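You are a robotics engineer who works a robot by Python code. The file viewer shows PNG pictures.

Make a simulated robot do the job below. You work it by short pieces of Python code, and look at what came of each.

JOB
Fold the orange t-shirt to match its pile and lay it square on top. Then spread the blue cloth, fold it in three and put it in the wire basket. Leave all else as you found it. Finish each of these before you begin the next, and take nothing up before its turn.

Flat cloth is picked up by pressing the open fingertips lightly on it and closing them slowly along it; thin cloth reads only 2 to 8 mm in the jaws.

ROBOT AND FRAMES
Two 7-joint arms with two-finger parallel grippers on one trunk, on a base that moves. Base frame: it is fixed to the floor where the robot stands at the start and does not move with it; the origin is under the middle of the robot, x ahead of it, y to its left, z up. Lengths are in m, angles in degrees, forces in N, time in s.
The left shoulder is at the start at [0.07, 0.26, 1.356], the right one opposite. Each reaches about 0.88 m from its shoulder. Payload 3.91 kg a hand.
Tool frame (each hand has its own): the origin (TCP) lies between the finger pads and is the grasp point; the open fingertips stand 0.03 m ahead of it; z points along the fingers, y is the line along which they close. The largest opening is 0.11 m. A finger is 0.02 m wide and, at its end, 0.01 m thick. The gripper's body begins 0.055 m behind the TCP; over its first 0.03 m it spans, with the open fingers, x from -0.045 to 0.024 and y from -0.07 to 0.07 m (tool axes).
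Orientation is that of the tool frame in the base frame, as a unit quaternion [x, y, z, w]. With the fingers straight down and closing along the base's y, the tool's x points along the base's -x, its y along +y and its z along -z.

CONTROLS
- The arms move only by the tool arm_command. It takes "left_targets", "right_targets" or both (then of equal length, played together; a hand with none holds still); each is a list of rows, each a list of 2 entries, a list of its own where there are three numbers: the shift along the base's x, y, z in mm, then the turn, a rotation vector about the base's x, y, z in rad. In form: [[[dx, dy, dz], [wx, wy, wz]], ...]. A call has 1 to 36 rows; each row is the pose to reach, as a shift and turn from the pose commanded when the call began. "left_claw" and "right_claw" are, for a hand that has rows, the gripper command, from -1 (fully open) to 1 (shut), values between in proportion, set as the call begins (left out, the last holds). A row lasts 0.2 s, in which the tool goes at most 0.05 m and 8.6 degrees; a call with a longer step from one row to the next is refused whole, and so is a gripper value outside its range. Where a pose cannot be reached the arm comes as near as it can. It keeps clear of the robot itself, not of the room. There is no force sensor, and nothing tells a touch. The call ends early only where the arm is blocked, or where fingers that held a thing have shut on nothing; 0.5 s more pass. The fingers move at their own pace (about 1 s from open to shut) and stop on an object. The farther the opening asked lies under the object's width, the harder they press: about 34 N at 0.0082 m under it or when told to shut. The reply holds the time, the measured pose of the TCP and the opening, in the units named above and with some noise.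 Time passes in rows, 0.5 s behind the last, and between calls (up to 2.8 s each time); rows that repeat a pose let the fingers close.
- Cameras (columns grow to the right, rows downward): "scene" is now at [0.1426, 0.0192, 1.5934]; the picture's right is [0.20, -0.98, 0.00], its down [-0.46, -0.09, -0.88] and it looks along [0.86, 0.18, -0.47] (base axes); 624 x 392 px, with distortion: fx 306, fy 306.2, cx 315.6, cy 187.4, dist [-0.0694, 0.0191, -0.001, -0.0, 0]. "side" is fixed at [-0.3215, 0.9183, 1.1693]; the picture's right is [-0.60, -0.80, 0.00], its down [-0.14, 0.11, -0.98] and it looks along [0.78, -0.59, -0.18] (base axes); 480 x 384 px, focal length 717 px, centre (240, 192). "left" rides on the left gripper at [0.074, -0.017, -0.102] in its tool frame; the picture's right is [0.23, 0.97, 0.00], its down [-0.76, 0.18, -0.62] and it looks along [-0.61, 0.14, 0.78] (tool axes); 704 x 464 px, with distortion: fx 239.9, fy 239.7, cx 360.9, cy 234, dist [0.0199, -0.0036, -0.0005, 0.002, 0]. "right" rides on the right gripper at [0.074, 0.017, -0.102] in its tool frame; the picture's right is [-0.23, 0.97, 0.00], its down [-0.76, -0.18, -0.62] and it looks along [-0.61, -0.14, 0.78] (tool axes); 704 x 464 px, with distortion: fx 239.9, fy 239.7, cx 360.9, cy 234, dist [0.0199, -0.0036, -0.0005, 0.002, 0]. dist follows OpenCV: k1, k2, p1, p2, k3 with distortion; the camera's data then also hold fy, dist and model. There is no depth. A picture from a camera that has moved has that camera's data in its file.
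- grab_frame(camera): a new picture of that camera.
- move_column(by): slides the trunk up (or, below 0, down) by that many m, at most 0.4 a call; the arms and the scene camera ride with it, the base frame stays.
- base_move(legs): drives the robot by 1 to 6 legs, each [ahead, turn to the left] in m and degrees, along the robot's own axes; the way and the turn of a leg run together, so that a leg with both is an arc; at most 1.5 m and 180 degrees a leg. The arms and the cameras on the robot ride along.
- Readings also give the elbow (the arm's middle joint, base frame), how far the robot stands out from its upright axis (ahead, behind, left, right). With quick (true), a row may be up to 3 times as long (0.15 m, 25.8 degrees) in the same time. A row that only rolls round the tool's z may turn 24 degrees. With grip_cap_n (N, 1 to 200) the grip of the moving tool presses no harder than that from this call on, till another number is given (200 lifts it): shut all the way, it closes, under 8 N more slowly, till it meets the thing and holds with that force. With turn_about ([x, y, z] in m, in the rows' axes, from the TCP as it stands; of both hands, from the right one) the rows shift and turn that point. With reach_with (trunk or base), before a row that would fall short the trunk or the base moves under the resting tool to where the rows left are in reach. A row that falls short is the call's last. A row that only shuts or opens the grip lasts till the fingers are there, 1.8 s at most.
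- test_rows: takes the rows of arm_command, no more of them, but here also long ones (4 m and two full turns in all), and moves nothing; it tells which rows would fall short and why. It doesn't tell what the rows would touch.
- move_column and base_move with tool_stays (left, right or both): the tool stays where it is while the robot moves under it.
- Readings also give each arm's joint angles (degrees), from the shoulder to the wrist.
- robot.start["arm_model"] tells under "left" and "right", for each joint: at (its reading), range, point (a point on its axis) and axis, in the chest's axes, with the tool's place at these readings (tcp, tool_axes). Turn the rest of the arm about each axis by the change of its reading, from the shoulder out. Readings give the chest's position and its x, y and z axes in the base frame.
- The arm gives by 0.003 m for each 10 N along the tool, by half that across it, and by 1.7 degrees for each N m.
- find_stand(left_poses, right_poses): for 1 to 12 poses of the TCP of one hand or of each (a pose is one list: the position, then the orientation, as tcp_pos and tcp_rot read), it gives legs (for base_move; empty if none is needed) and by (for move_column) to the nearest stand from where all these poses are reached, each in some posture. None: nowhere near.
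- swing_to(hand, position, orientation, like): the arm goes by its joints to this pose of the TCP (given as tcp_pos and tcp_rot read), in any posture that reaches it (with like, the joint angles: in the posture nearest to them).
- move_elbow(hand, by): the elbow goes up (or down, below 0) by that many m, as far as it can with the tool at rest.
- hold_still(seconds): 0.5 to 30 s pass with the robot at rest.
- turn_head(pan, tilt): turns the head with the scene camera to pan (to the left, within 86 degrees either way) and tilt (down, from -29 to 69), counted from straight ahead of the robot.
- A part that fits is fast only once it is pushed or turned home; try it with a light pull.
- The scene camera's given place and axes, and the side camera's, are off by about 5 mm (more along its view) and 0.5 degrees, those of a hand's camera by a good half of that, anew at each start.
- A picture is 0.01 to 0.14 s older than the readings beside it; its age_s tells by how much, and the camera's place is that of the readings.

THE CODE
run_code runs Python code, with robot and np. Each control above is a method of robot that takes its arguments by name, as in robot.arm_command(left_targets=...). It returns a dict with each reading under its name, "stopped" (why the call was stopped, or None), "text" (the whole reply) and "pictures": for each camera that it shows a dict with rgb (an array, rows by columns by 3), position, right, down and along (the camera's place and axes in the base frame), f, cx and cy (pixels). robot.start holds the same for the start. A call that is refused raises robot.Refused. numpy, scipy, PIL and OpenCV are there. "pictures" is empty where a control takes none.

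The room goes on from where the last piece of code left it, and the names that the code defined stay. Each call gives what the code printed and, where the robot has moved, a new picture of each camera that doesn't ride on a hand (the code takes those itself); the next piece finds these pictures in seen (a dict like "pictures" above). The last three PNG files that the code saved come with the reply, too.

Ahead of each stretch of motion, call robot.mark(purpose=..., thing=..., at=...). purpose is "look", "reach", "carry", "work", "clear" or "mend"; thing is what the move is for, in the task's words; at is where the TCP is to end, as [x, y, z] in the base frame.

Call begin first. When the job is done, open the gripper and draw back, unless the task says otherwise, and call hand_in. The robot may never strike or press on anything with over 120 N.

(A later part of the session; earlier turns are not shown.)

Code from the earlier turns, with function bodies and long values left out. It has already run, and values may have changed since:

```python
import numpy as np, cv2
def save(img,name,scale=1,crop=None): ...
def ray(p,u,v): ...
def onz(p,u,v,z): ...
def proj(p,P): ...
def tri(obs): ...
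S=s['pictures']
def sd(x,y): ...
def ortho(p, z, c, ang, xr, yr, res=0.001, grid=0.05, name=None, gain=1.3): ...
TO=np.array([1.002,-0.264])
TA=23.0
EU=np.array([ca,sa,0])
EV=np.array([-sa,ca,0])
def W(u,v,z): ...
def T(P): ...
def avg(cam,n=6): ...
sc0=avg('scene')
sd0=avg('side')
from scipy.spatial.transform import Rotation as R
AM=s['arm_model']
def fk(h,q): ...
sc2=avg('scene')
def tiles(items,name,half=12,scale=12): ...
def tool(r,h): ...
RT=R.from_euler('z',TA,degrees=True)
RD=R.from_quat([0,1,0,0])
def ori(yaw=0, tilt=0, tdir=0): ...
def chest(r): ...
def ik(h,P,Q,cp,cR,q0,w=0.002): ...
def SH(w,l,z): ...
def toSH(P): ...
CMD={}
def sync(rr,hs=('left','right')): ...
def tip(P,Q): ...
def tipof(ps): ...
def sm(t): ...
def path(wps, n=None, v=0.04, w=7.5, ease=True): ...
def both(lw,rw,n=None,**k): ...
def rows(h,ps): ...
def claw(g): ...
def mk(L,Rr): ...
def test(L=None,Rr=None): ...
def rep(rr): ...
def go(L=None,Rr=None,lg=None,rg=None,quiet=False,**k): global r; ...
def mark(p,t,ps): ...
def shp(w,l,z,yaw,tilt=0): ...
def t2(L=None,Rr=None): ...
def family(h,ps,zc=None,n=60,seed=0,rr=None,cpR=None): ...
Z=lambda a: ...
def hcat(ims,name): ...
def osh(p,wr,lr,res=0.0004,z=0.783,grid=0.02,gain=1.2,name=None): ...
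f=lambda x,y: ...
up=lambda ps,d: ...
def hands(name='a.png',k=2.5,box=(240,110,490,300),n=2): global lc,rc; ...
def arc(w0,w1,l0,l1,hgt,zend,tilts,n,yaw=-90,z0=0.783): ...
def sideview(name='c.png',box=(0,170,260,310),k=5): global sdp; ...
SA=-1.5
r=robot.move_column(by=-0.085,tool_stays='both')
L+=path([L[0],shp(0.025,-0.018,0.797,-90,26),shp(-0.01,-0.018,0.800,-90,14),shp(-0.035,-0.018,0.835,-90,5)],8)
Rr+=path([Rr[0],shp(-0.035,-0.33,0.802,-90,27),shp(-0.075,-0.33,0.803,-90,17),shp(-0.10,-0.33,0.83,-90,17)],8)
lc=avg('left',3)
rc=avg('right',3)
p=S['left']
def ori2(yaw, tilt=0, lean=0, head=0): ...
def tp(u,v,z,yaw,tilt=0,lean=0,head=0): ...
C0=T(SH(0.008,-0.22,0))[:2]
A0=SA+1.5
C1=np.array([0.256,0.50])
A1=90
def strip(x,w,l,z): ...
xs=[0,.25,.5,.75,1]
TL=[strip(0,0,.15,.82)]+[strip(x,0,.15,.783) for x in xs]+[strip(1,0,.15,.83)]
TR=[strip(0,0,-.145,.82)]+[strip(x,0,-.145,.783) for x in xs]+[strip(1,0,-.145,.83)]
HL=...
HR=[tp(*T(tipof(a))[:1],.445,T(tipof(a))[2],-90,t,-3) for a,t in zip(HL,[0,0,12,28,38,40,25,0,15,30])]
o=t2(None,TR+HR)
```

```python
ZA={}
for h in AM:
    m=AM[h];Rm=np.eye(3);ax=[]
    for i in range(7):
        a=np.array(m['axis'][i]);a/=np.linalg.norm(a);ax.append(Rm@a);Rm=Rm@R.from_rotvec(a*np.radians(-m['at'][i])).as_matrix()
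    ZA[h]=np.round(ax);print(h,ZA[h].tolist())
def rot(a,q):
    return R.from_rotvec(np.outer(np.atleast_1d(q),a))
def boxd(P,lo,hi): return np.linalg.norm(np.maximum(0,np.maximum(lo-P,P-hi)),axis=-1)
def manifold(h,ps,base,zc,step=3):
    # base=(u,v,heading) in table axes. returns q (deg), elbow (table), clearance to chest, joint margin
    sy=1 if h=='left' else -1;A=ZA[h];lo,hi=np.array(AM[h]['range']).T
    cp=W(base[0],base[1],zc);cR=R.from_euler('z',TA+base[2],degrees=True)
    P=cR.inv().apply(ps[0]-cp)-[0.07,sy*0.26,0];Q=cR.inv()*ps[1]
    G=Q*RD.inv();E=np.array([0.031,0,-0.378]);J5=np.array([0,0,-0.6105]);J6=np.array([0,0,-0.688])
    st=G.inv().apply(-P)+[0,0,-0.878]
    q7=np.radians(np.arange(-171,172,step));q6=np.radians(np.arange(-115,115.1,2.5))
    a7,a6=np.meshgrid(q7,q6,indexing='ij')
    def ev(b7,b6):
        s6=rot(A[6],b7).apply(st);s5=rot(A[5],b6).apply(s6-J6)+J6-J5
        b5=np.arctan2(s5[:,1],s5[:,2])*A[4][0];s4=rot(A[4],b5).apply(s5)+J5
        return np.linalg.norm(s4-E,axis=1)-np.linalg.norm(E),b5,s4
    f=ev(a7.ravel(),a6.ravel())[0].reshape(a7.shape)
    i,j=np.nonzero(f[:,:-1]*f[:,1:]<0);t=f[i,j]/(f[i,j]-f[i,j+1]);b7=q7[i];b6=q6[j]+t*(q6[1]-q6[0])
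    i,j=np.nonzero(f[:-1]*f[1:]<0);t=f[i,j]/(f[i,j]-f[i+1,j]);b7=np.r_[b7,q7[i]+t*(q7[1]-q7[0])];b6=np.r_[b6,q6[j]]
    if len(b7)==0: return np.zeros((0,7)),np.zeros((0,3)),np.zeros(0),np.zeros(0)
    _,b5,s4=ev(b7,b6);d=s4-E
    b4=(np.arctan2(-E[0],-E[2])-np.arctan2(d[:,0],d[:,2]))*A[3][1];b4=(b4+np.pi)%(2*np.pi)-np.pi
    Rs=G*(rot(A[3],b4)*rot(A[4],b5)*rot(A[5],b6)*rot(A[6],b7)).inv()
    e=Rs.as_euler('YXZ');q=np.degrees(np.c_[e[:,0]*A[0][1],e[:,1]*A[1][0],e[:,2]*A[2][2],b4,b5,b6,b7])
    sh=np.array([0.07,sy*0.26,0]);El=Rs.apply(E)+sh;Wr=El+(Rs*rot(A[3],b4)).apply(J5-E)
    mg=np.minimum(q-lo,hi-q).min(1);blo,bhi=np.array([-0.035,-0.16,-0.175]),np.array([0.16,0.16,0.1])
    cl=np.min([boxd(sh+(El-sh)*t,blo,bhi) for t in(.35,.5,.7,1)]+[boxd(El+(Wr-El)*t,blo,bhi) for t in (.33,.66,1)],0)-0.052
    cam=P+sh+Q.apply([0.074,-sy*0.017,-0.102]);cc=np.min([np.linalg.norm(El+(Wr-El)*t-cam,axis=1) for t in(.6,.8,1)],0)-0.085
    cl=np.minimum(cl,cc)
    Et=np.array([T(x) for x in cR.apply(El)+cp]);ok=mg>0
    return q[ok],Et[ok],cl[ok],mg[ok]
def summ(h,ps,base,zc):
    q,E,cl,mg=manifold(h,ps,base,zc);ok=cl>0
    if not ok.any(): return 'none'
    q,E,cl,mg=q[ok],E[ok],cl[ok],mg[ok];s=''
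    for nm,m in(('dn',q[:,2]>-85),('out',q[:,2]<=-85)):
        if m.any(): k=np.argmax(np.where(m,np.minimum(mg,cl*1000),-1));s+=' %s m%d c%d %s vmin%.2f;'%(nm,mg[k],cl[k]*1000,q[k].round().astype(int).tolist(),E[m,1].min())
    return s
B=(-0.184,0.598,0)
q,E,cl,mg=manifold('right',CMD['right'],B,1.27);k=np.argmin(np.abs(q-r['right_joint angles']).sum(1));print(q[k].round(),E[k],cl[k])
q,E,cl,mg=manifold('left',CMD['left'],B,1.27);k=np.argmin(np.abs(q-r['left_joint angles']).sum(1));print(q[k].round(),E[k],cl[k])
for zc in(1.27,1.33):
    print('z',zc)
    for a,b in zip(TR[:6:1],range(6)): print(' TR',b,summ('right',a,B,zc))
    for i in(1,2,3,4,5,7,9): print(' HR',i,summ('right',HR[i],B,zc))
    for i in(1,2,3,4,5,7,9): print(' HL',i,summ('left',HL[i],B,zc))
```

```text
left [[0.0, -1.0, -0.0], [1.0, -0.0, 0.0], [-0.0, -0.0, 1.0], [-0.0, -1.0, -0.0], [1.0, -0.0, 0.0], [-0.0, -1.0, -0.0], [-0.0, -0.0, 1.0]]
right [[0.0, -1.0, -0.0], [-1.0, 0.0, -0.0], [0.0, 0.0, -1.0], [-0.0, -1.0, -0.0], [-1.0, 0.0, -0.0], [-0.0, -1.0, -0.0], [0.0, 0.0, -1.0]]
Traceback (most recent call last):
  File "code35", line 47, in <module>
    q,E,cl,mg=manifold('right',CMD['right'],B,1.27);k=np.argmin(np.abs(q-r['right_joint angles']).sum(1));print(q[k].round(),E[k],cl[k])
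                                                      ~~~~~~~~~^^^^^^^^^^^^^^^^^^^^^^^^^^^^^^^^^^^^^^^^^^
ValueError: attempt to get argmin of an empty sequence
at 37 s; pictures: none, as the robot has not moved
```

```python
def manifold(h,ps,base,zc,step=3):
    sy=1 if h=='left' else -1;A=ZA[h];lo,hi=np.array(AM[h]['range']).T
    cp=W(base[0],base[1],zc);cR=R.from_euler('z',TA+base[2],degrees=True)
    P=cR.inv().apply(ps[0]-cp)-[0.07,sy*0.26,0];Q=cR.inv()*ps[1]
    G=Q*RD.inv();E=np.array([0.031,0,-0.378]);J5=np.array([0,0,-0.6105]);J6=np.array([0,0,-0.688])
    st=G.inv().apply(-P)+[0,0,-0.878]
    q7=np.radians(np.arange(-171,172,step));q6=np.radians(np.arange(-115,115.1,2.5))
    a7,a6=np.meshgrid(q7,q6,indexing='ij');wrap=lambda a:(a+np.pi)%(2*np.pi)-np.pi
    def ev(b7,b6,br):
        s6=rot(A[6],b7).apply(st);s5=rot(A[5],b6).apply(s6-J6)+J6-J5
        b5=wrap(np.arctan2(s5[:,1],s5[:,2])+br)*A[4][0];s4=rot(A[4],b5).apply(s5)+J5
        return np.linalg.norm(s4-E,axis=1)-np.linalg.norm(E),b5,s4
    B7=[];B6=[];BR=[]
    for br in(0,np.pi):
        f=ev(a7.ravel(),a6.ravel(),br)[0].reshape(a7.shape)
        i,j=np.nonzero(f[:,:-1]*f[:,1:]<0);t=f[i,j]/(f[i,j]-f[i,j+1]);b7=q7[i];b6=q6[j]+t*(q6[1]-q6[0])
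        i,j=np.nonzero(f[:-1]*f[1:]<0);t=f[i,j]/(f[i,j]-f[i+1,j]);b7=np.r_[b7,q7[i]+t*(q7[1]-q7[0])];b6=np.r_[b6,q6[j]]
        B7+=list(b7);B6+=list(b6);BR+=[br]*len(b7)
    b7,b6,br=map(np.array,(B7,B6,BR))
    if len(b7)==0: return np.zeros((0,7)),np.zeros((0,3)),np.zeros(0),np.zeros(0)
    _,b5,s4=ev(b7,b6,br);d=s4-E
    b4=wrap((np.arctan2(-E[0],-E[2])-np.arctan2(d[:,0],d[:,2]))*A[3][1])
    Rs=G*(rot(A[3],b4)*rot(A[4],b5)*rot(A[5],b6)*rot(A[6],b7)).inv()
    e=Rs.as_euler('YXZ');q=np.degrees(np.c_[e[:,0]*A[0][1],e[:,1]*A[1][0],e[:,2]*A[2][2],b4,b5,b6,b7])
    sh=np.array([0.07,sy*0.26,0]);El=Rs.apply(E)+sh;Wr=El+(Rs*rot(A[3],b4)).apply(J5-E)
    mg=np.minimum(q-lo,hi-q).min(1);blo,bhi=np.array([-0.035,-0.16,-0.175]),np.array([0.16,0.16,0.1])
    cl=np.min([boxd(sh+(El-sh)*t,blo,bhi) for t in(.35,.5,.7,1)]+[boxd(El+(Wr-El)*t,blo,bhi) for t in (.33,.66,1)],0)-0.052
    cam=P+sh+Q.apply([0.074,-sy*0.017,-0.102]);cc=np.min([np.linalg.norm(El+(Wr-El)*t-cam,axis=1) for t in(.6,.8,1)],0)-0.085
    cl=np.minimum(cl,cc)
    Ew=cR.apply(El)+cp-[TO[0],TO[1],0];Et=np.c_[Ew@EU,Ew@EV,Ew[:,2]];ok=mg>0
    return q[ok],Et[ok],cl[ok],mg[ok]
B=(-0.184,0.598,0)
for h in('right','left'):
    q,E,cl,mg=manifold(h,CMD[h],B,1.27);k=np.argmin(np.abs(q-r[h+'_joint angles']).sum(1));print(q[k].round(),E[k],cl[k])
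for zc in(1.27,1.33):
    print('z',zc)
    for a,b in zip(TR[:6:1],range(6)): print(' TR',b,summ('right',a,B,zc))
    for i in(1,2,3,4,5,7,9): print(' HR',i,summ('right',HR[i],B,zc))
    for i in(1,2,3,4,5,7,9): print(' HL',i,summ('left',HL[i],B,zc))
```

```text
[  16.   32.  -67.  135.   34. -109.  129.] [-0.01198618  0.16420229  0.9487018 ] 0.0696374845064845
[  87.   17. -119.  116.  -64.  -20.   95.] [0.2541595  0.94327564 1.23788077] 0.0835355375405947
z 1.27
 TR 0  out m23 c96 [89, 26, -123, 106, -58, -10, -102] vmin0.17;
 TR 1  dn m0 c39 [10, -2, -6, 105, -3, -114, 99] vmin0.32; out m23 c96 [84, 25, -123, 102, -56, -12, -106] vmin0.17;
 TR 2  dn m3 c33 [17, -2, -6, 94, -1, -112, 75] vmin0.20; out m25 c93 [84, 22, -122, 90, -56, -6, -135] vmin0.20;
 TR 3  dn m7 c19 [24, -4, -8, 84, 0, -108, 54] vmin0.35; out m14 c76 [88, 13, -132, 80, -47, 5, -156] vmin0.24;
 TR 4  dn m10 c12 [29, -7, -8, 75, -10, -104, 42] vmin0.29; out m10 c69 [72, 12, -97, 61, -73, -10, 161] vmin0.29;
 TR 5  dn m12 c24 [40, -11, 3, 54, -71, -101, 75] vmin0.34; out m22 c52 [80, 3, -117, 58, -61, 5, 149] vmin0.34;
 HR 1  dn m20 c43 [48, -2, -1, 41, -58, -88, 151] vmin0.34; out m25 c53 [79, 3, -120, 41, -59, 16, -135] vmin0.34;
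 HR 2  dn m2 c25 [28, -6, -9, 97, -2, -113, 102] vmin0.22; out m27 c88 [94, 19, -118, 93, -57, -7, -108] vmin0.22;
 HR 3  out m5 c73 [102, 14, -122, 138, -74, -38, -57] vmin0.26;
 HR 4 none
 HR 5  dn m5 c5 [-49, -13, -21, 138, 28, -47, 57] vmin0.17; out m2 c51 [27, 32, -97, 139, -51, -112, -126] vmin0.16;
 HR 7  dn m2 c61 [-17, 13, -34, 135, 10, -112, 117] vmin0.27; out m8 c69 [73, 11, -129, 135, -67, -43, -60] vmin0.17;
 HR 9 none
 HL 1  dn m10 c21 [59, -13, -10, 13, -46, -58, -32] vmin0.72; out m12 c22 [77, -11, -135, 32, -30, 36, 69] vmin0.71;
 HL 2  dn m19 c65 [73, 10, -83, 79, -64, -18, 58] vmin0.86; out m31 c65 [84, 9, -104, 82, -50, -7, 68] vmin0.81;
 HL 3  dn m9 c10 [20, -1, -50, 125, 27, -106, -66] vmin0.79; out m19 c57 [93, 5, -110, 124, -62, -42, 108] vmin0.77;
 HL 4  out m7 c4 [72, -1, -137, 136, 32, -99, 24] vmin0.83;
 HL 5  dn m19 c35 [-26, 0, -62, 125, 56, -46, -111] vmin0.79; out m14 c33 [53, 1, -128, 126, -24, -101, 63] vmin0.78;
 HL 7  dn m16 c16 [-17, -4, -43, 123, 16, -99, -66] vmin0.77; out m22 c53 [60, 6, -111, 121, -60, -46, 102] vmin0.77;
 HL 9 none
z 1.33
 TR 0  dn m4 c40 [9, -2, -6, 101, -3, -110, 99] vmin0.18; out m26 c96 [78, 26, -118, 98, -58, -15, -110] vmin0.18;
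 TR 1  dn m11 c41 [8, -1, -7, 96, -2, -104, 99] vmin0.18; out m28 c97 [73, 25, -118, 92, -55, -16, -114] vmin0.18;
 TR 2  dn m13 c39 [15, -2, -7, 85, -1, -101, 75] vmin0.21; out m27 c90 [73, 22, -116, 80, -56, -10, -144] vmin0.21;
 TR 3  dn m18 c39 [29, -3, 5, 64, -63, -96, 105] vmin0.26; out m12 c70 [80, 10, -134, 70, -44, 5, -160] vmin0.27;
 TR 4  dn m21 c42 [37, -2, -8, 51, -63, -86, 93] vmin0.31; out m17 c60 [67, 8, -98, 49, -66, -10, 153] vmin0.31;
 TR 5  dn m20 c37 [44, -3, -22, 41, -64, -75, 81] vmin0.36; out m21 c41 [70, -1, -112, 43, -61, 2, 138] vmin0.37;
 HR 1  dn m22 c45 [51, 0, -18, 25, -48, -67, 147] vmin0.35; out m14 c29 [69, -7, -133, 16, -52, 31, -138] vmin0.38;
 HR 2  dn m11 c27 [24, -5, -9, 91, -2, -103, 102] vmin0.22; out m28 c87 [85, 19, -115, 86, -56, -12, -114] vmin0.22;
 HR 3 none
 HR 4  dn m2 c67 [22, 36, -77, 142, -39, -103, -153] vmin0.14; out m2 c63 [64, 23, -137, 141, 1, -105, -138] vmin0.14;
 HR 5  dn m17 c74 [-31, 15, -50, 126, 58, -41, 75] vmin0.23; out m7 c43 [48, 19, -135, 127, -31, -108, -108] vmin0.18;
 HR 7  dn m14 c54 [-23, 5, -21, 125, -6, -100, 117] vmin0.19; out m20 c74 [62, 18, -125, 124, -63, -47, -78] vmin0.19;
 HR 9  out m0 c36 [117, -5, -145, 143, -49, -45, -48] vmin0.35;
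 HL 1 none
 HL 2  dn m25 c61 [67, 9, -83, 72, -59, -20, 49] vmin0.75; out m31 c62 [73, 8, -97, 74, -51, -13, 57] vmin0.81;
 HL 3  dn m20 c29 [12, -1, -49, 120, 32, -94, -75] vmin0.77; out m25 c60 [84, 6, -113, 119, -55, -48, 96] vmin0.77;
 HL 4  dn m16 c28 [28, 13, -80, 128, -63, -94, 51] vmin0.89; out m16 c29 [38, 14, -94, 128, -44, -93, 48] vmin0.81;
 HL 5  dn m30 c60 [-16, 10, -71, 114, 53, -43, -87] vmin0.78; out m18 c33 [47, -3, -126, 113, -59, -97, 96] vmin0.78;
 HL 7  dn m17 c69 [31, 14, -84, 110, -67, -54, 69] vmin0.76; out m32 c62 [49, 11, -108, 111, -50, -48, 80] vmin0.79;
 HL 9  dn m8 c2 [20, 1, -53, 130, 20, -106, -57] vmin0.84; out m14 c47 [96, 0, -111, 129, -68, -45, 119] vmin0.82;
at 37 s; pictures: none, as the robot has not moved
```

```python
def bearing(p,u,v):
    o,d=ray(p,u,v);return T(o)[:2],np.array([d@EU,d@EV])
def cross(a,b):
    t=np.linalg.solve(np.c_[a[1],-b[1]],b[0]-a[0]);return a[0]+t[0]*a[1]
def edgecol(p,row,c0,c1):
    g=p['rgb'][row-3:row+4,c0:c1].astype(float).mean((0,2));d=np.abs(np.diff(g));k=d.argmax();return c0+k+.5
a=bearing(sc0,edgecol(sc0,150,372,388),150);b=bearing(sc2,edgecol(sc2,80,495,512),80);c=bearing(sd0,edgecol(sd0,150,72,88),150)
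print('wall corner',cross(a,b),cross(b,c),cross(a,c))
items=[]
ZP=0.812
hcat([ortho(p,ZP,TO,TA,(0,0.3),(0.0,0.3),0.0005,0.02,gain=1.4) for p in (sc0,sc2)],'a.png')
def mgn(h,ps,B,zc):
    q,E,cl,mg=manifold(h,ps,B,zc,step=5);ok=cl>0
    if not ok.any(): return (-1,-1,0)
    sc_=np.minimum(mg,cl*1000)
    f=lambda m:int(sc_[m].max()) if m.any() else -1
    return f(ok&(q[:,2]>-85)),f(ok&(q[:,2]<=-85)),round(float(E[ok,1].min()),2)
lay=[(0.26,1.02,30),(0.2,0.96,25),(0.13,0.90,12),(0.08,0.825,0)]
for B in[(-0.23,0.55,-40),(-0.30,0.58,-40),(-0.28,0.55,-30),(-0.24,0.56,-55),(-0.30,0.62,-55)]:
  for zc in(1.30,1.38):
    print(B,zc,'R',[mgn('right',tp(u,0.095,z,-90,t,0),B,zc) for u,z,t in lay],'L',[mgn('left',tp(u,0.215,z,-90,t,25),B,zc) for u,z,t in lay])
```

```text
wall corner [ 0.70126381 -0.01947147] [ 0.78971747 -0.0857006 ] [ 0.74836802 -0.04047035]
(-0.23, 0.55, -40) 1.3 R [(8, 26, 0.01), (11, 26, -0.01), (6, 26, -0.01), (3, 22, 0.01)] L [(-1, 22, 0.43), (-1, 20, 0.39), (-1, 22, 0.38), (17, 28, 0.39)]
(-0.23, 0.55, -40) 1.38 R [(10, 21, 0.02), (9, 21, 0.0), (15, 21, 0.01), (17, 18, 0.04)] L [(10, 23, 0.42), (25, 22, 0.39), (24, 27, 0.39), (31, 31, 0.41)]
(-0.3, 0.58, -40) 1.3 R [(15, 21, 0.09), (11, 21, 0.06), (12, 20, 0.06), (12, 16, 0.09)] L [(12, 27, 0.48), (12, 26, 0.46), (12, 29, 0.44), (24, 32, 0.45)]
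(-0.3, 0.58, -40) 1.38 R [(23, 18, 0.1), (21, 17, 0.08), (20, 16, 0.08), (22, 11, 0.14)] L [(27, 29, 0.47), (29, 31, 0.45), (27, 32, 0.44), (31, 31, 0.46)]
(-0.28, 0.55, -30) 1.3 R [(12, 26, 0.0), (12, 26, -0.02), (6, 26, -0.02), (3, 23, 0.0)] L [(16, 23, 0.48), (15, 21, 0.46), (12, 22, 0.45), (24, 24, 0.45)]
(-0.28, 0.55, -30) 1.38 R [(14, 23, 0.01), (13, 21, -0.01), (16, 22, -0.0), (18, 20, 0.03)] L [(23, 26, 0.47), (24, 25, 0.45), (25, 25, 0.45), (23, 23, 0.46)]
(-0.24, 0.56, -55) 1.3 R [(10, 11, 0.11), (8, 16, 0.08), (-1, 16, 0.08), (7, 11, 0.11)] L [(-1, 16, 0.39), (-1, 13, 0.36), (-1, 18, 0.34), (17, 34, 0.36)]
(-0.24, 0.56, -55) 1.38 R [(10, 9, 0.12), (16, 13, 0.09), (13, 13, 0.1), (11, 6, 0.15)] L [(-1, 17, 0.38), (15, 18, 0.35), (26, 29, 0.34), (40, 44, 0.37)]
(-0.3, 0.62, -55) 1.3 R [(-1, -1, 0), (2, 1, 0.21), (5, 1, 0.2), (3, -1, 0.23)] L [(-1, 22, 0.47), (-1, 21, 0.43), (7, 30, 0.41), (25, 36, 0.42)]
(-0.3, 0.62, -55) 1.38 R [(-1, -1, 0), (-1, -1, 0), (-1, -1, 0), (-1, -1, 0)] L [(23, 25, 0.46), (28, 28, 0.42), (30, 35, 0.42), (41, 43, 0.43)]
at 37 s; pictures: a.png
```

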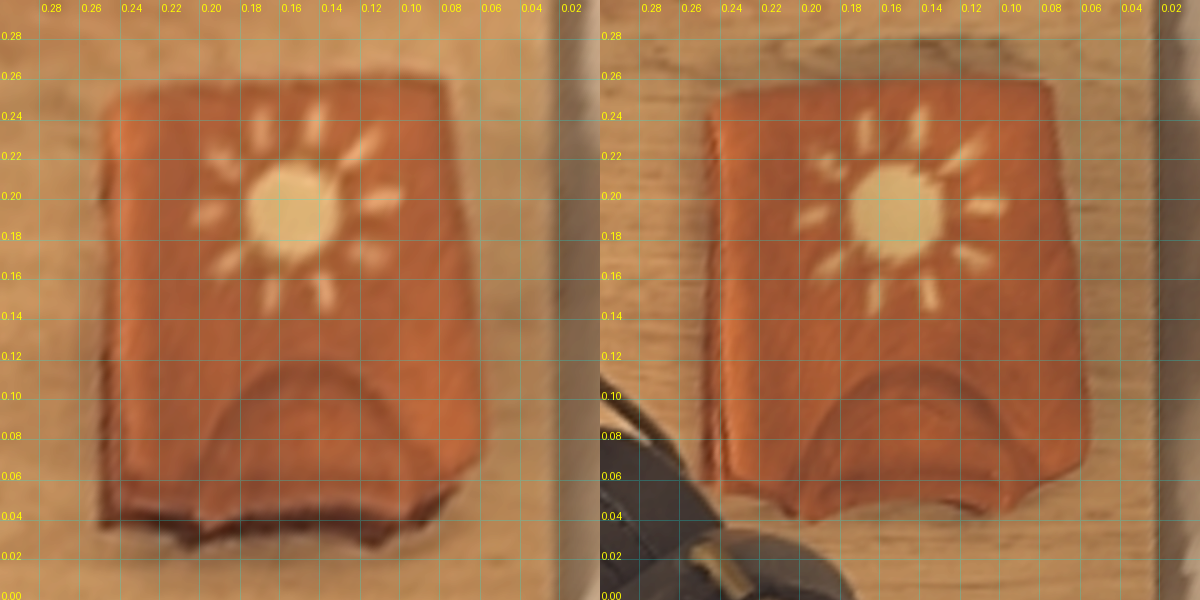

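```python
VT=0.54;C1=np.array([0.252,VT])
def stripY(x,w,l,z,y0,lean=0,tilt=0):
    c=C0+(C1-C0)*x;a=A0+(A1-A0)*x;ar=np.radians(a)
    q=c+w*np.array([np.cos(ar),np.sin(ar)])+l*np.array([-np.sin(ar),np.cos(ar)])
    return tp(q[0],q[1],z,y0,tilt,lean,head=a)
B0=(-0.184,0.598,0);B1=(-0.33,0.598,0);B2=(-0.31,0.59,-44)
for zc in(1.30,1.32):
    print(zc)
    print(' rotR',[mgn('right',stripY(x,0,-.145,.783,-90),B0,zc) for x in xs])
    print(' rotL',[mgn('left',stripY(x,0,.14,.783,-180),B0,zc) for x in xs])
    f1=[(.45,.783,0),(.42,.86,10),(.36,.92,22)];f2=[(.215,.92,25),(.13,.88,35),(.07,.81,40),(.02,.80,15),(.05,.783,0),(.11,.92,12),(.22,1.05,30)]
    print(' f1R',[mgn('right',tp(u,VT-.06,z,-90,t,0),B0,zc) for u,z,t in f1],' L',[mgn('left',tp(u,VT+.06,z,-90,t,24),B0,zc) for u,z,t in f1])
    print(' f2R',[mgn('right',tp(u,VT-.06,z,-90,t,0),B1,zc) for u,z,t in f2])
    print(' f2L',[mgn('left',tp(u,VT+.06,z,-90,t,24),B1,zc) for u,z,t in f2])
    print(' layR',[mgn('right',tp(u,0.095,z,-90,t,0),B2,zc) for u,z,t in lay],'L',[mgn('left',tp(u,0.215,z,-90,t,25),B2,zc) for u,z,t in lay])
```

```text
1.3
 rotR [(5, 27, 0.18), (8, 26, 0.21), (12, 14, 0.27), (15, 13, 0.32), (15, 18, 0.39)]
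 rotL [(7, 24, 0.77), (5, 24, 0.77), (4, 21, 0.74), (4, 15, 0.7), (-1, 9, 0.7)]
 f1R [(18, 15, 0.37), (12, 27, 0.28), (6, 23, 0.25)]  L [(13, 17, 0.72), (26, 34, 0.75), (25, 40, 0.77)]
 f2R [(9, 22, 0.25), (19, 18, 0.19), (20, 22, 0.19), (14, 16, 0.21), (4, 23, 0.25), (-1, 22, 0.26), (-1, 22, 0.26)]
 f2L [(24, 37, 0.76), (27, 26, 0.76), (29, 29, 0.79), (26, 28, 0.76), (20, 38, 0.77), (8, 27, 0.78), (9, 29, 0.77)]
 layR [(13, 15, 0.15), (15, 17, 0.1), (12, 16, 0.1), (16, 11, 0.15)] L [(11, 26, 0.48), (11, 25, 0.45), (17, 31, 0.44), (25, 35, 0.44)]
1.32
 rotR [(9, 25, 0.18), (12, 27, 0.21), (16, 13, 0.27), (18, 15, 0.33), (17, 17, 0.39)]
 rotL [(11, 26, 0.76), (9, 23, 0.77), (8, 22, 0.76), (8, 16, 0.71), (0, 9, 0.7)]
 f1R [(19, 8, 0.37), (15, 26, 0.29), (9, 23, 0.25)]  L [(12, 13, 0.73), (28, 34, 0.75), (25, 40, 0.87)]
 f2R [(12, 21, 0.25), (22, 21, 0.19), (21, 25, 0.2), (18, 15, 0.22), (8, 23, 0.25), (-1, 21, 0.27), (-1, 22, 0.27)]
 f2L [(29, 41, 0.86), (29, 29, 0.77), (33, 33, 0.78), (31, 31, 0.76), (23, 39, 0.87), (8, 29, 0.77), (10, 30, 0.79)]
 layR [(13, 15, 0.15), (17, 17, 0.11), (14, 16, 0.11), (17, 10, 0.16)] L [(18, 27, 0.48), (19, 26, 0.45), (16, 32, 0.45), (30, 36, 0.44)]
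at 37 s; pictures: none, as the robot has not moved
```

```python
mark('reach','orange t-shirt',CMD['right'])
r=robot.move_column(by=0.05,tool_stays='both');sync(r);rep(r)
L=path([CMD['left'],shp(0.03,-0.022,0.825,-90,0),shp(0.078,-0.022,0.81,-90,0),shp(0.079,-0.022,0.792,-90,0)],6)
L+=path([L[-1],shp(0.05,-0.022,0.7915,-90,0),shp(0.02,-0.022,0.792,-90,0),shp(0.005,-0.024,0.80,-90,0),shp(0.0,-0.03,0.825,-95,0)],7)
o=t2(L,None)
if 'every row' in o['text']:
    mark('mend','orange t-shirt',L[-1])
    go(L,None,lg=0.0)
    lc=avg('left',3)
    save(np.clip(lc['rgb']*1.3,0,255).astype(np.uint8),'a.png',4,(220,80,530,290))
    sc=avg('scene');osh(sc,(-0.2,0.3),(-0.55,0.1),0.0006,grid=0.05,name='b.png',z=0.786)
```

```text
left tipT [0.2359 0.7386 0.8341] err mm [0. 0. 0.] deg 0.0 grip 0.0194 q [79.7, 17.5, -118.7, 109.3, -62.0, -24.5, 87.6] elbT [0.25 0.95 1.24]
right tipT [0.1621 0.4284 0.8287] err mm [0. 0. 0.] deg 0.0 grip 0.02 q [20.1, 33.0, -81.5, 127.9, 52.1, -99.6, 122.6] elbT [0.01 0.16 1.01]
t 38.5 chest z 1.3187 stopped None
every row is in reach
left tipT [0.2697 0.7256 0.8254] err mm [0.1 0.  0.4] deg 0.3 grip 0.0 q [79.5, 14.3, -117.8, 96.0, -60.8, -13.0, 74.2] elbT [0.25 0.93 1.24]
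right tipT [0.1618 0.4283 0.829 ] err mm [-0.4 -0.1  0.3] deg 0.0 grip 0.02 q [19.8, 32.9, -81.4, 127.6, 52.5, -99.3, 122.1] elbT [0.01 0.16 1.01]
t 41.5 chest z 1.321 stopped None
at 41 s; pictures: scene, side, a.png, b.png
```

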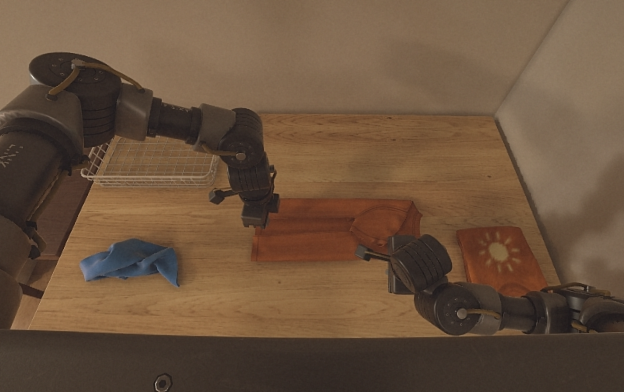

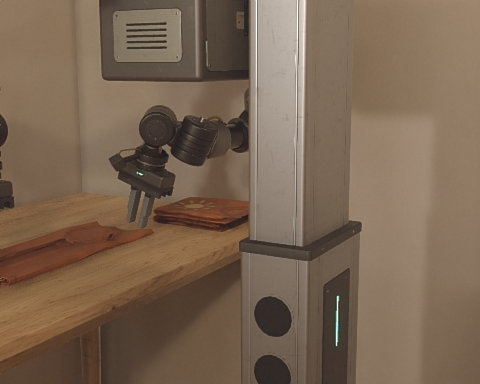

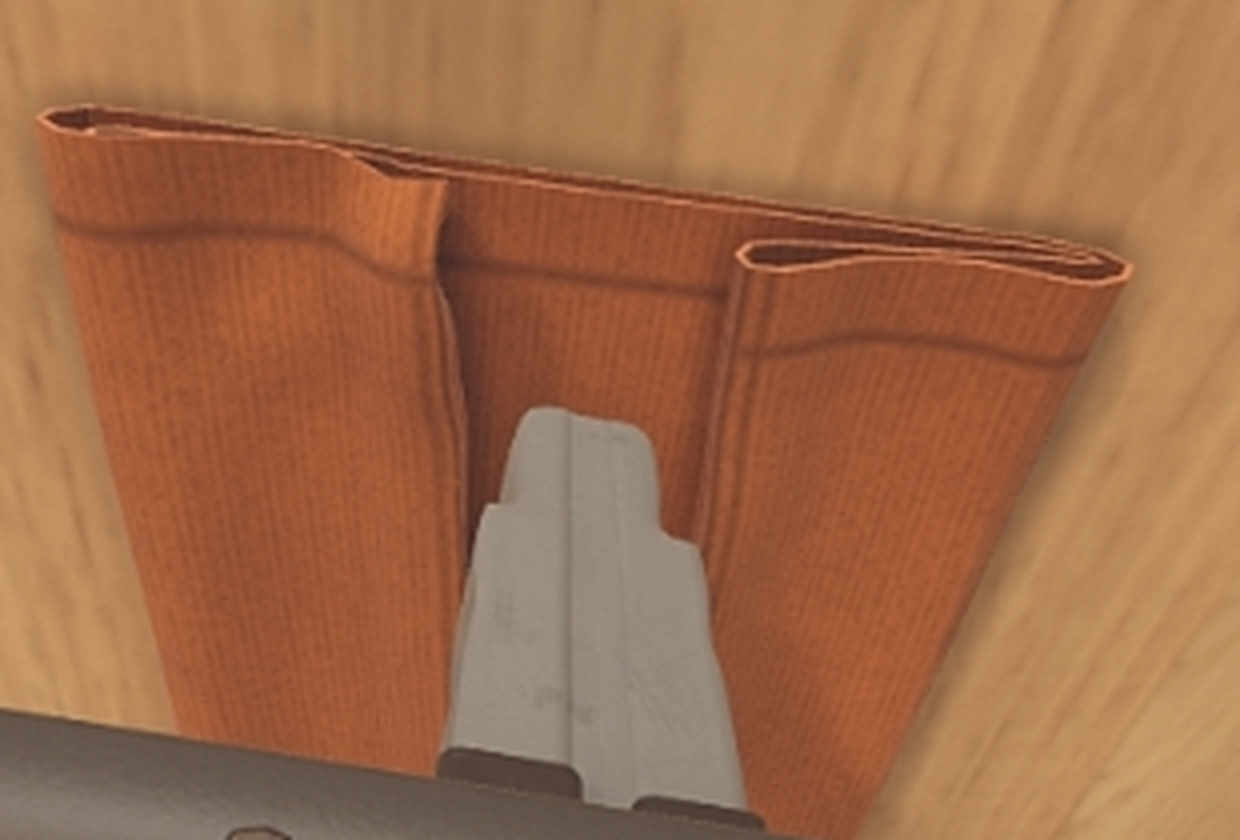

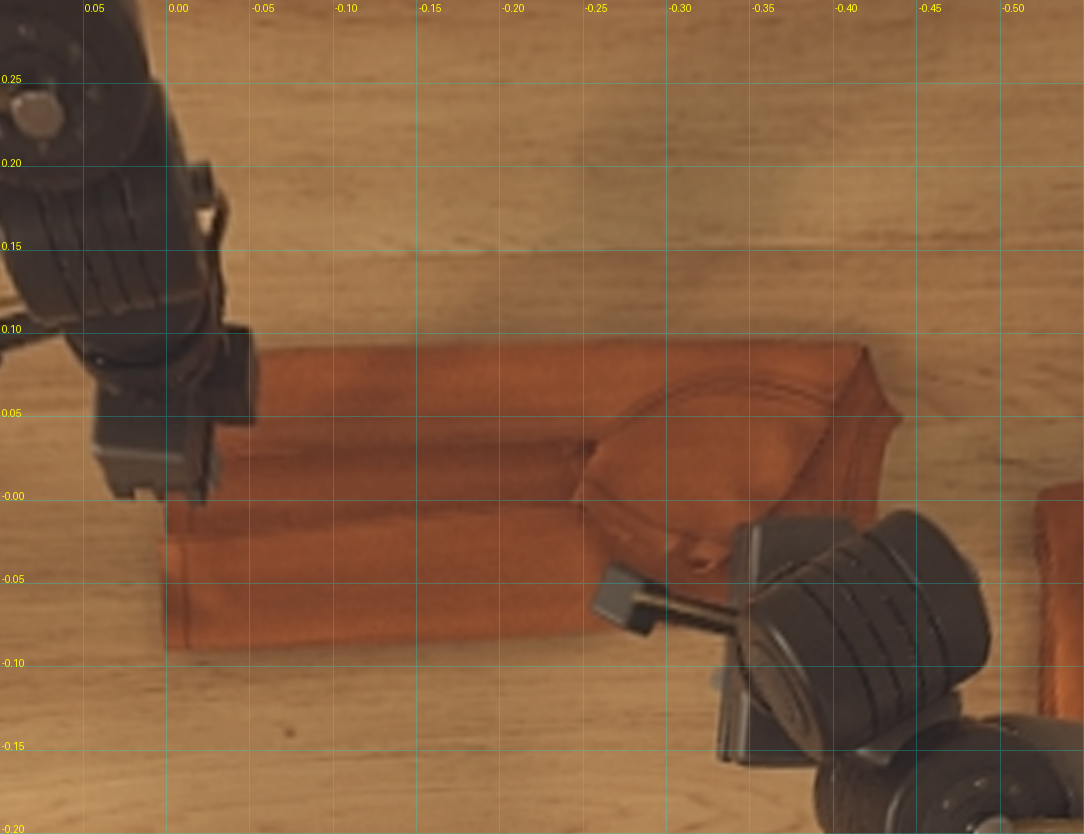

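```python
C0=T(SH(0.0088,-0.22,0))[:2]
PL=lambda x,z=0.7802:stripY(x,0,.137,z,-180)
PR=lambda x,z=0.7830:stripY(x,0,-.15,z,-90)
L,Rr=both([CMD['left'],stripY(0,0,.145,0.815,-172),PL(0,0.797)],[CMD['right'],stripY(0,-0.03,-.14,0.825,-90,0,8),PR(0,0.803)],n=12)
L+=[PL(0,0.785),PL(0)];Rr+=[PR(0,0.788),PR(0)]
N=18;xx=[0.65*x+0.35*sm(x) for x in np.arange(1,N+1)/N]
SLs=[PL(x) for x in xx];SRs=[PR(x) for x in xx]
o=t2(L+SLs,Rr+SRs)
if 'every row' in o['text']:
    mark('reach','orange t-shirt',Rr[-1])
    go(L,Rr,lg=0.10,rg=0.10)
    hands(k=1.5,box=(150,0,600,330))
```

```text
every row is in reach
left tipT [0.2735 0.6722 0.7825] err mm [-0.2 -0.1  2.3] deg 0.3 grip 0.0995 q [77.3, 3.4, -125.1, 84.6, -53.3, -9.7, -8.0] elbT [0.25 0.86 1.22]
right tipT [0.2729 0.3853 0.7849] err mm [-0.6 -0.1  1.9] deg 0.2 grip 0.1003 q [17.0, 11.5, -38.1, 92.4, 65.4, -111.4, 61.8] elbT [0.02 0.28 0.97]
t 44.6 chest z 1.3216 stopped None
at 45 s; pictures: scene, side, a.png
```

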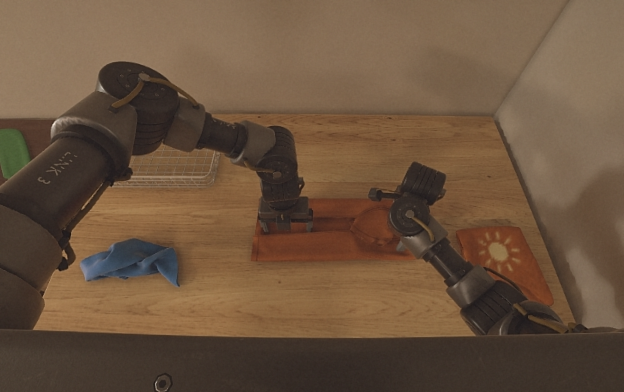

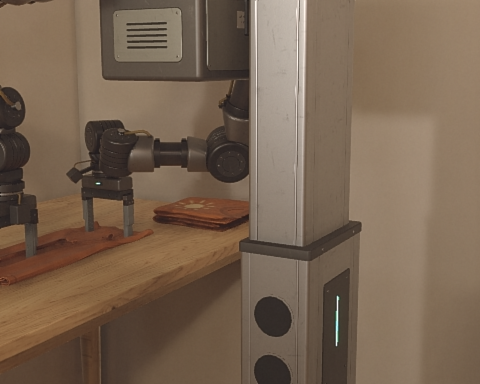

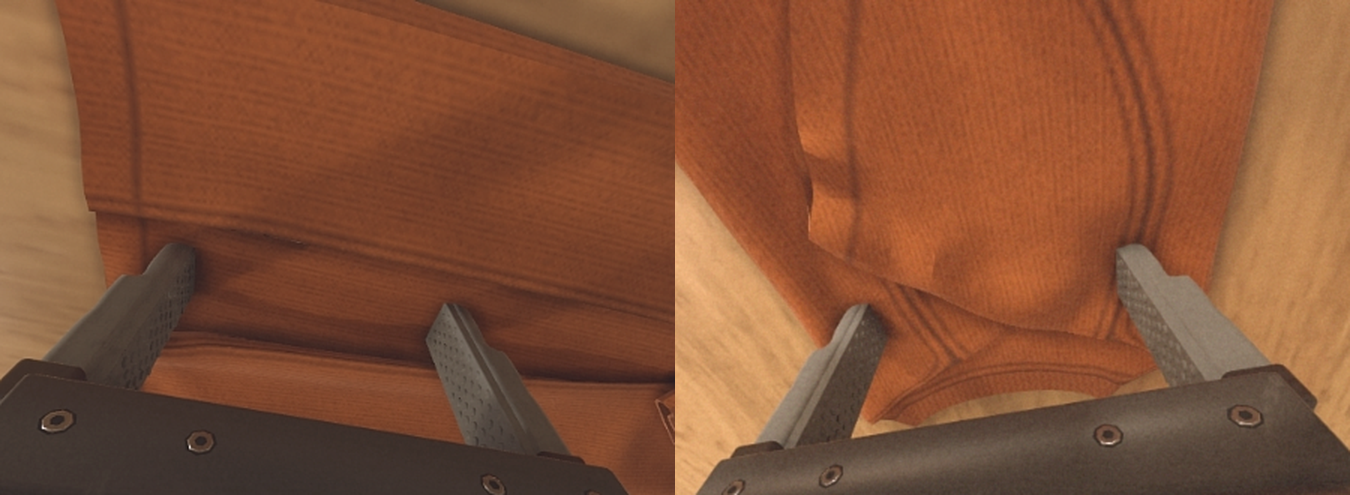

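```python
mark('work','orange t-shirt',SRs[-1])
go(SLs[:6],SRs[:6])
hands(k=1.5,box=(150,0,600,330))
def otab(p,ur=(-0.03,0.55),vr=(0.0,0.85),res=0.0007,z=0.786,grid=0.05,name='b.png',gain=1.3): return ortho(p,z,TO,TA,ur,vr,res,grid,name,gain)
sc=avg('scene');otab(sc)
```

```text
left tipT [0.2045 0.6581 0.7824] err mm [ 1.  -0.2  2.2] deg 0.4 grip 0.0995 q [72.1, 4.2, -119.0, 95.5, -61.4, -20.9, 28.1] elbT [0.24 0.86 1.19]
right tipT [0.3358 0.4039 0.7848] err mm [-0.6  0.   1.8] deg 0.3 grip 0.1003 q [22.3, 1.8, -26.6, 79.2, 52.4, -104.4, 35.5] elbT [0.06 0.34 0.98]
t 46.2 chest z 1.3213 stopped None
at 46 s; pictures: scene, side, a.png, b.png
```

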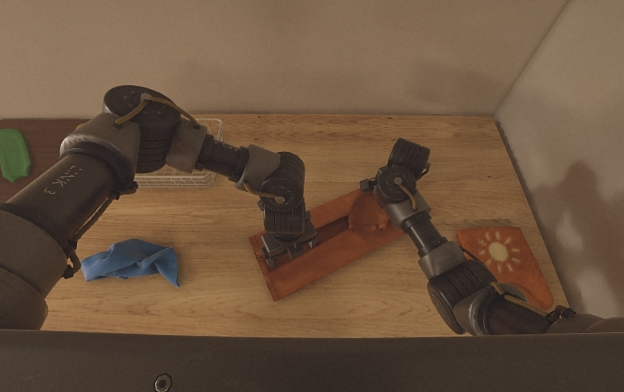

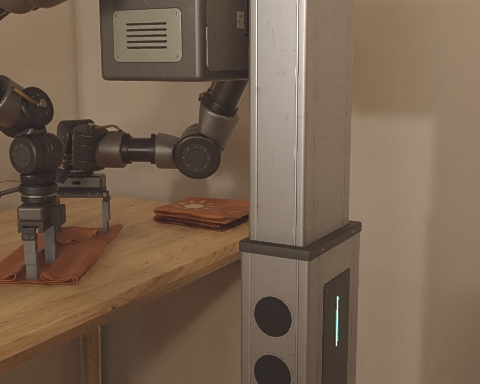

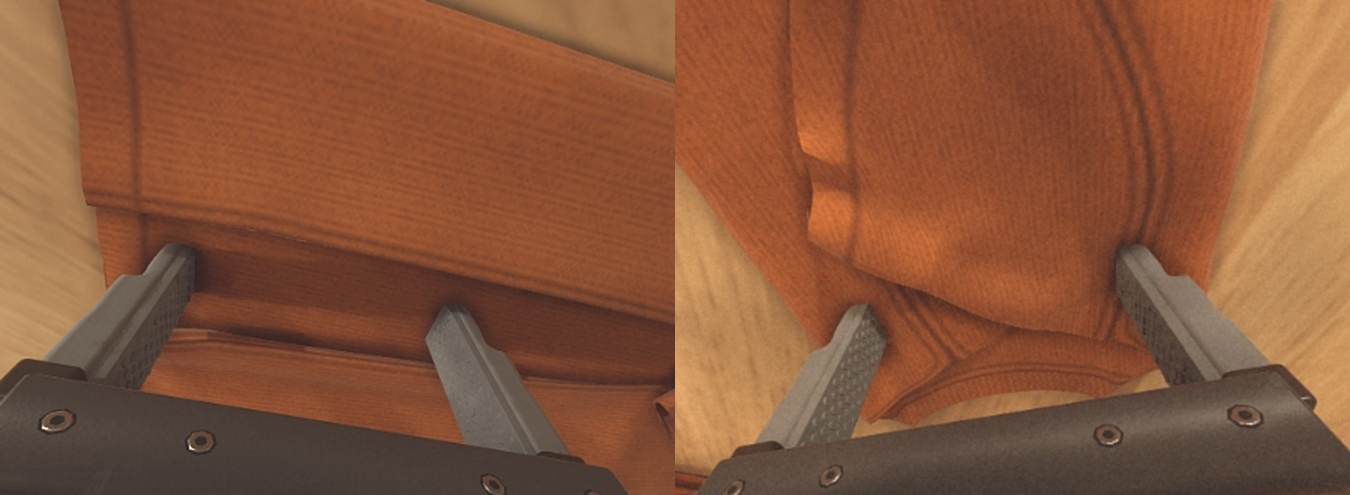

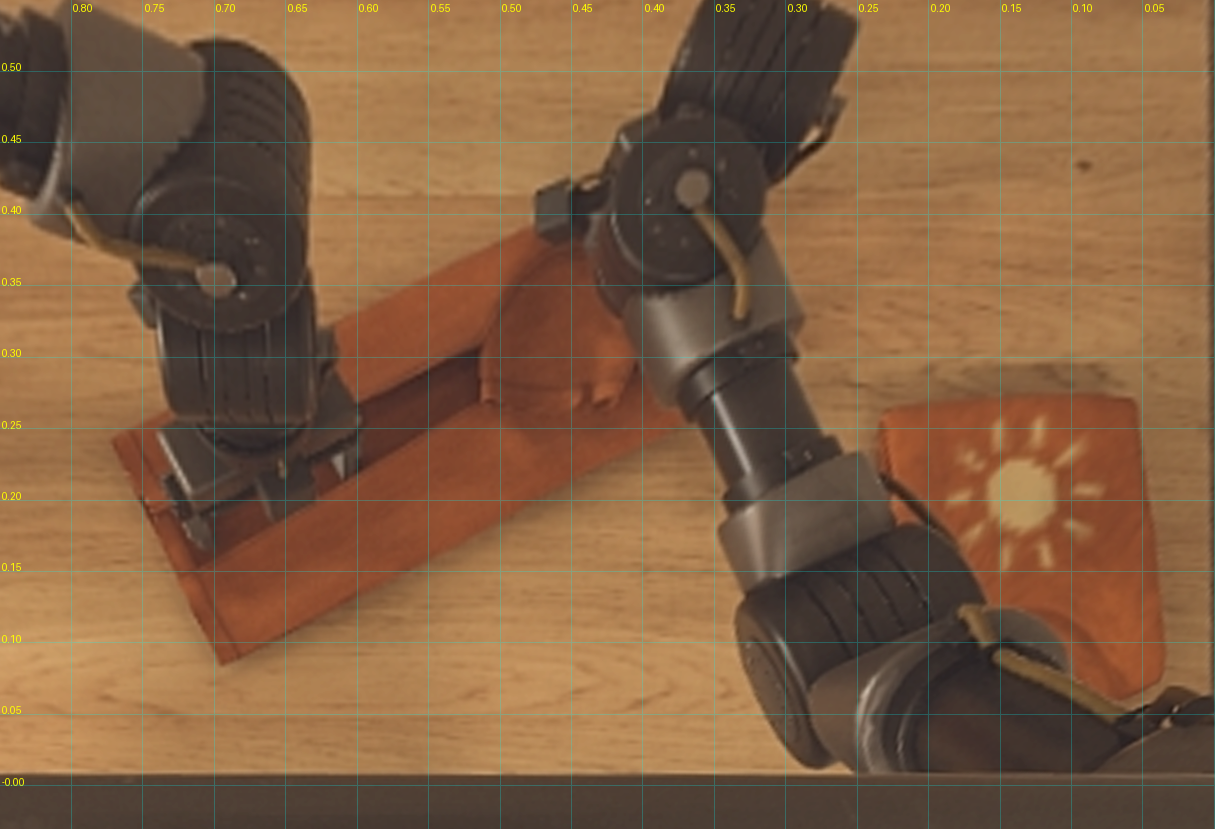

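```python
go(SLs[6:],SRs[6:])
hands('c.png',k=1.5,box=(150,0,600,330))
LH=tp(0.437,0.597,0.822,-90,0,24);RH=tp(0.447,0.478,0.818,-90,0,0)
L,Rr=both([CMD['left'],up(CMD['left'],0.035),tp(0.2,0.60,0.84,-90,0,10),tp(0.33,0.63,0.84,-90,0,22),LH],[CMD['right'],up(CMD['right'],0.03),tp(0.425,0.50,0.825,-45,0,0),RH],n=16)
o=t2(L,Rr)
if 'every row' in o['text']:
    mark('reach','orange t-shirt',RH)
    go(L,Rr,lg=0.034,rg=0.034)
    hands(k=1.5,box=(150,0,600,330))
    hcat([otab(lc,(0.3,0.52),(0.42,0.68),0.0004,0.785,0.02,None,1.1),otab(rc,(0.3,0.52),(0.42,0.68),0.0004,0.785,0.02,None)],'b.png')
```

```text
left tipT [0.1139 0.5401 0.7825] err mm [-1.   0.   2.3] deg 0.3 grip 0.0995 q [63.0, -13.1, -113.0, 89.9, -73.8, -26.1, 104.5] elbT [0.2  0.75 1.14]
right tipT [0.402  0.5399 0.7846] err mm [ 0.  -0.1  1.6] deg 0.3 grip 0.1003 q [33.1, -12.2, -18.4, 56.3, 4.2, -91.4, 18.3] elbT [0.11 0.43 1.03]
t 49.7 chest z 1.3199 stopped None
every row is in reach
left tipT [0.4362 0.5969 0.822 ] err mm [-0.7 -0.1 -0. ] deg 0.2 grip 0.0345 q [72.0, -1.6, -108.4, 38.7, -47.8, 19.1, 46.5] elbT [0.24 0.82 1.2 ]
right tipT [0.4467 0.4783 0.8181] err mm [-0.2  0.3  0.1] deg 0.2 grip 0.0345 q [41.3, -12.0, -14.9, 48.2, 36.2, -91.5, 73.0] elbT [0.15 0.43 1.06]
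t 53.4 chest z 1.3207 stopped None
at 53 s; pictures: scene, side, c.png, a.png, b.png
```

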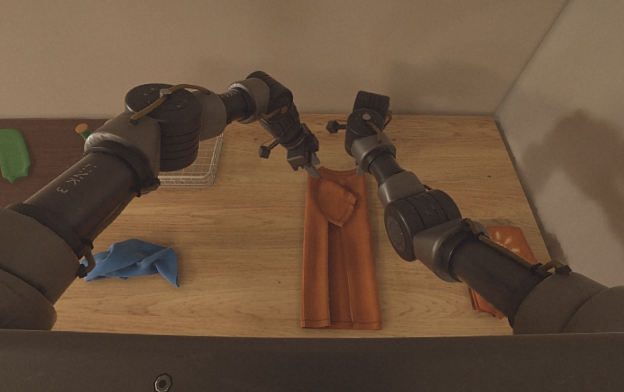

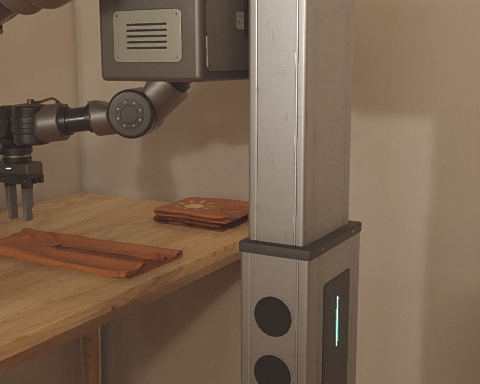

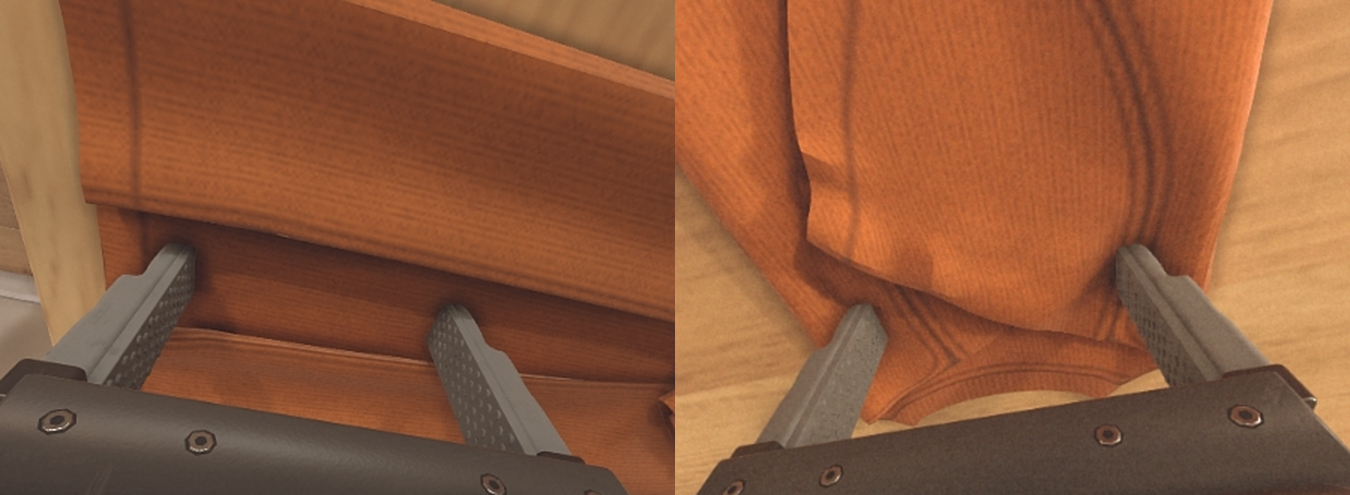

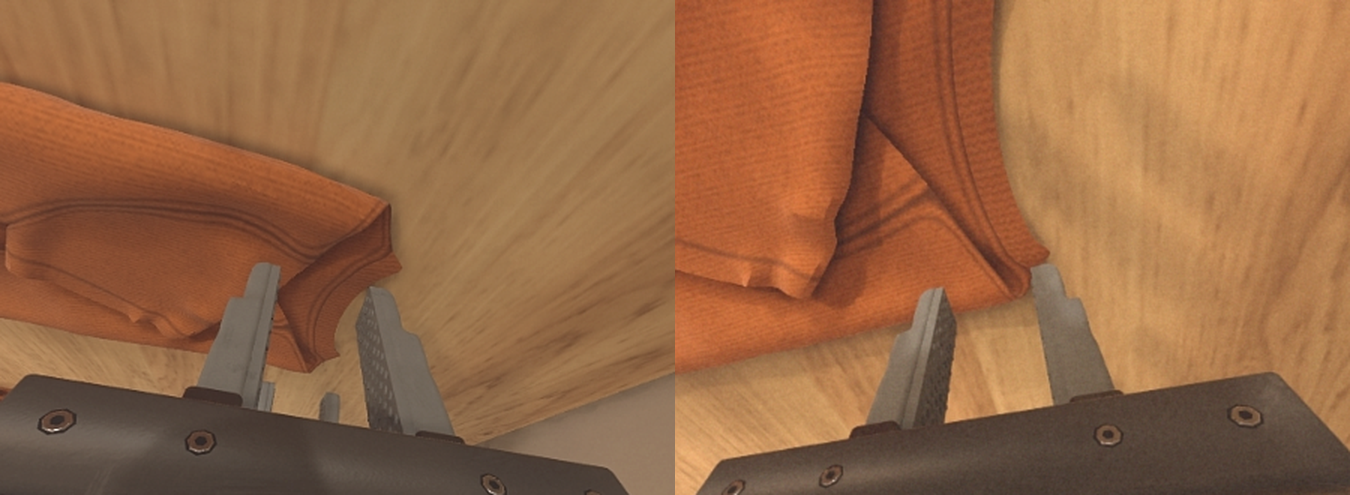

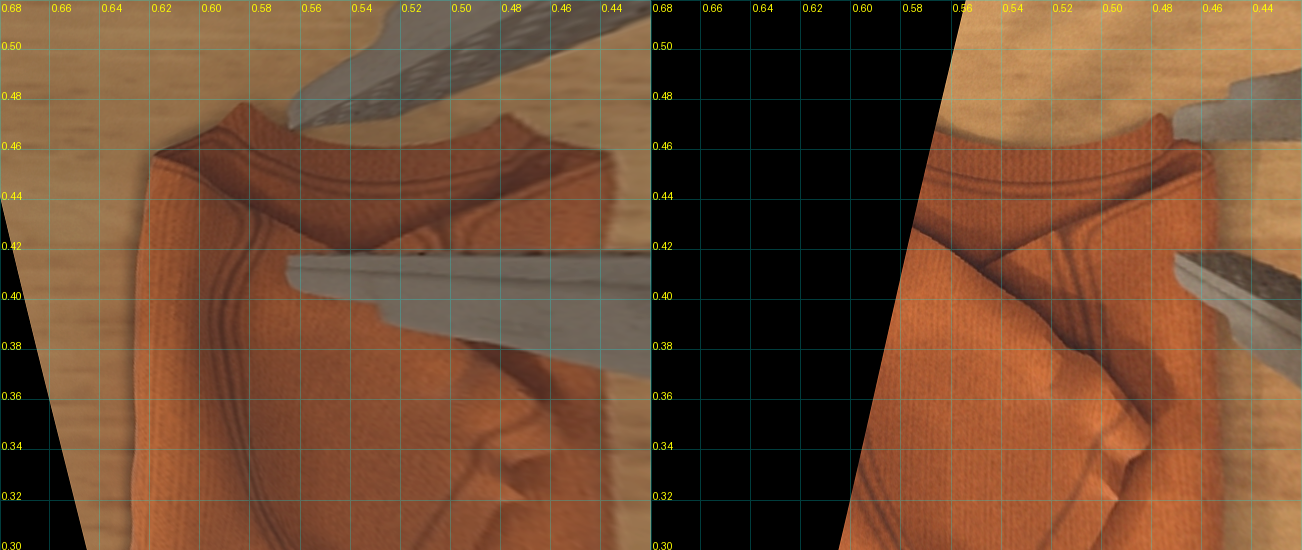

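```python
LG=tp(0.442,0.594,0.7848,-90,-2.5,24);RG=tp(0.443,0.476,0.7808,-90,-2.5,0)
L2=tp(0.442-0.012,0.594,0.7848,-90,-2.5,24);R2=tp(0.443-0.012,0.476,0.7808,-90,-2.5,0)
L,Rr=both([CMD['left'],up(LG,0.012),LG],[CMD['right'],up(RG,0.012),RG],n=4)
def pair(u,z,t,vl=0.594,vr=0.476,dz=0.004): return tp(u,vl,z+dz,-90,t,24),tp(u,vr,z,-90,t,0)
w=[pair(0.418,0.83,4),pair(0.385,0.88,14),pair(0.335,0.915,24)]
FL,FR=both([L2]+[a[0] for a in w],[R2]+[a[1] for a in w],n=8)
o=t2(L+[L2]+FL,Rr+[R2]+FR)
if 'every row' in o['text']:
    mark('reach','orange t-shirt',RG)
    go(L,Rr)
    hands('c.png')
    mark('work','orange t-shirt',R2)
    go(path([LG,L2],4,ease=False)+[L2]*2,path([RG,R2],4,ease=False)+[R2]*2,lg=0,rg=0,grip_cap_n=7)
    hands()
```

```text
every row is in reach
left tipT [0.4413 0.5943 0.787 ] err mm [-0.7  0.2  2.2] deg 0.2 grip 0.0342 q [66.7, -13.2, -134.1, 14.3, -33.4, 44.4, 58.6] elbT [0.21 0.75 1.16]
right tipT [0.4426 0.4762 0.7837] err mm [-0.4  0.3  2.9] deg 0.3 grip 0.0345 q [43.6, -13.5, -8.9, 37.3, 31.2, -84.0, 74.9] elbT [0.16 0.43 1.08]
t 54.6 chest z 1.3205 stopped None
left tipT [0.4292 0.5938 0.7872] err mm [-0.8 -0.2  2.4] deg 0.4 grip 0.0113 q [68.8, -8.3, -122.4, 25.8, -39.8, 32.8, 52.5] elbT [0.23 0.78 1.17]
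right tipT [0.4298 0.4765 0.7837] err mm [-1.   0.6  2.9] deg 0.4 grip 0.0133 q [40.6, -13.0, -11.3, 42.6, 34.0, -87.1, 73.4] elbT [0.15 0.43 1.06]
t 56.5 chest z 1.3206 stopped None
at 57 s; pictures: scene, side, c.png, a.png
```

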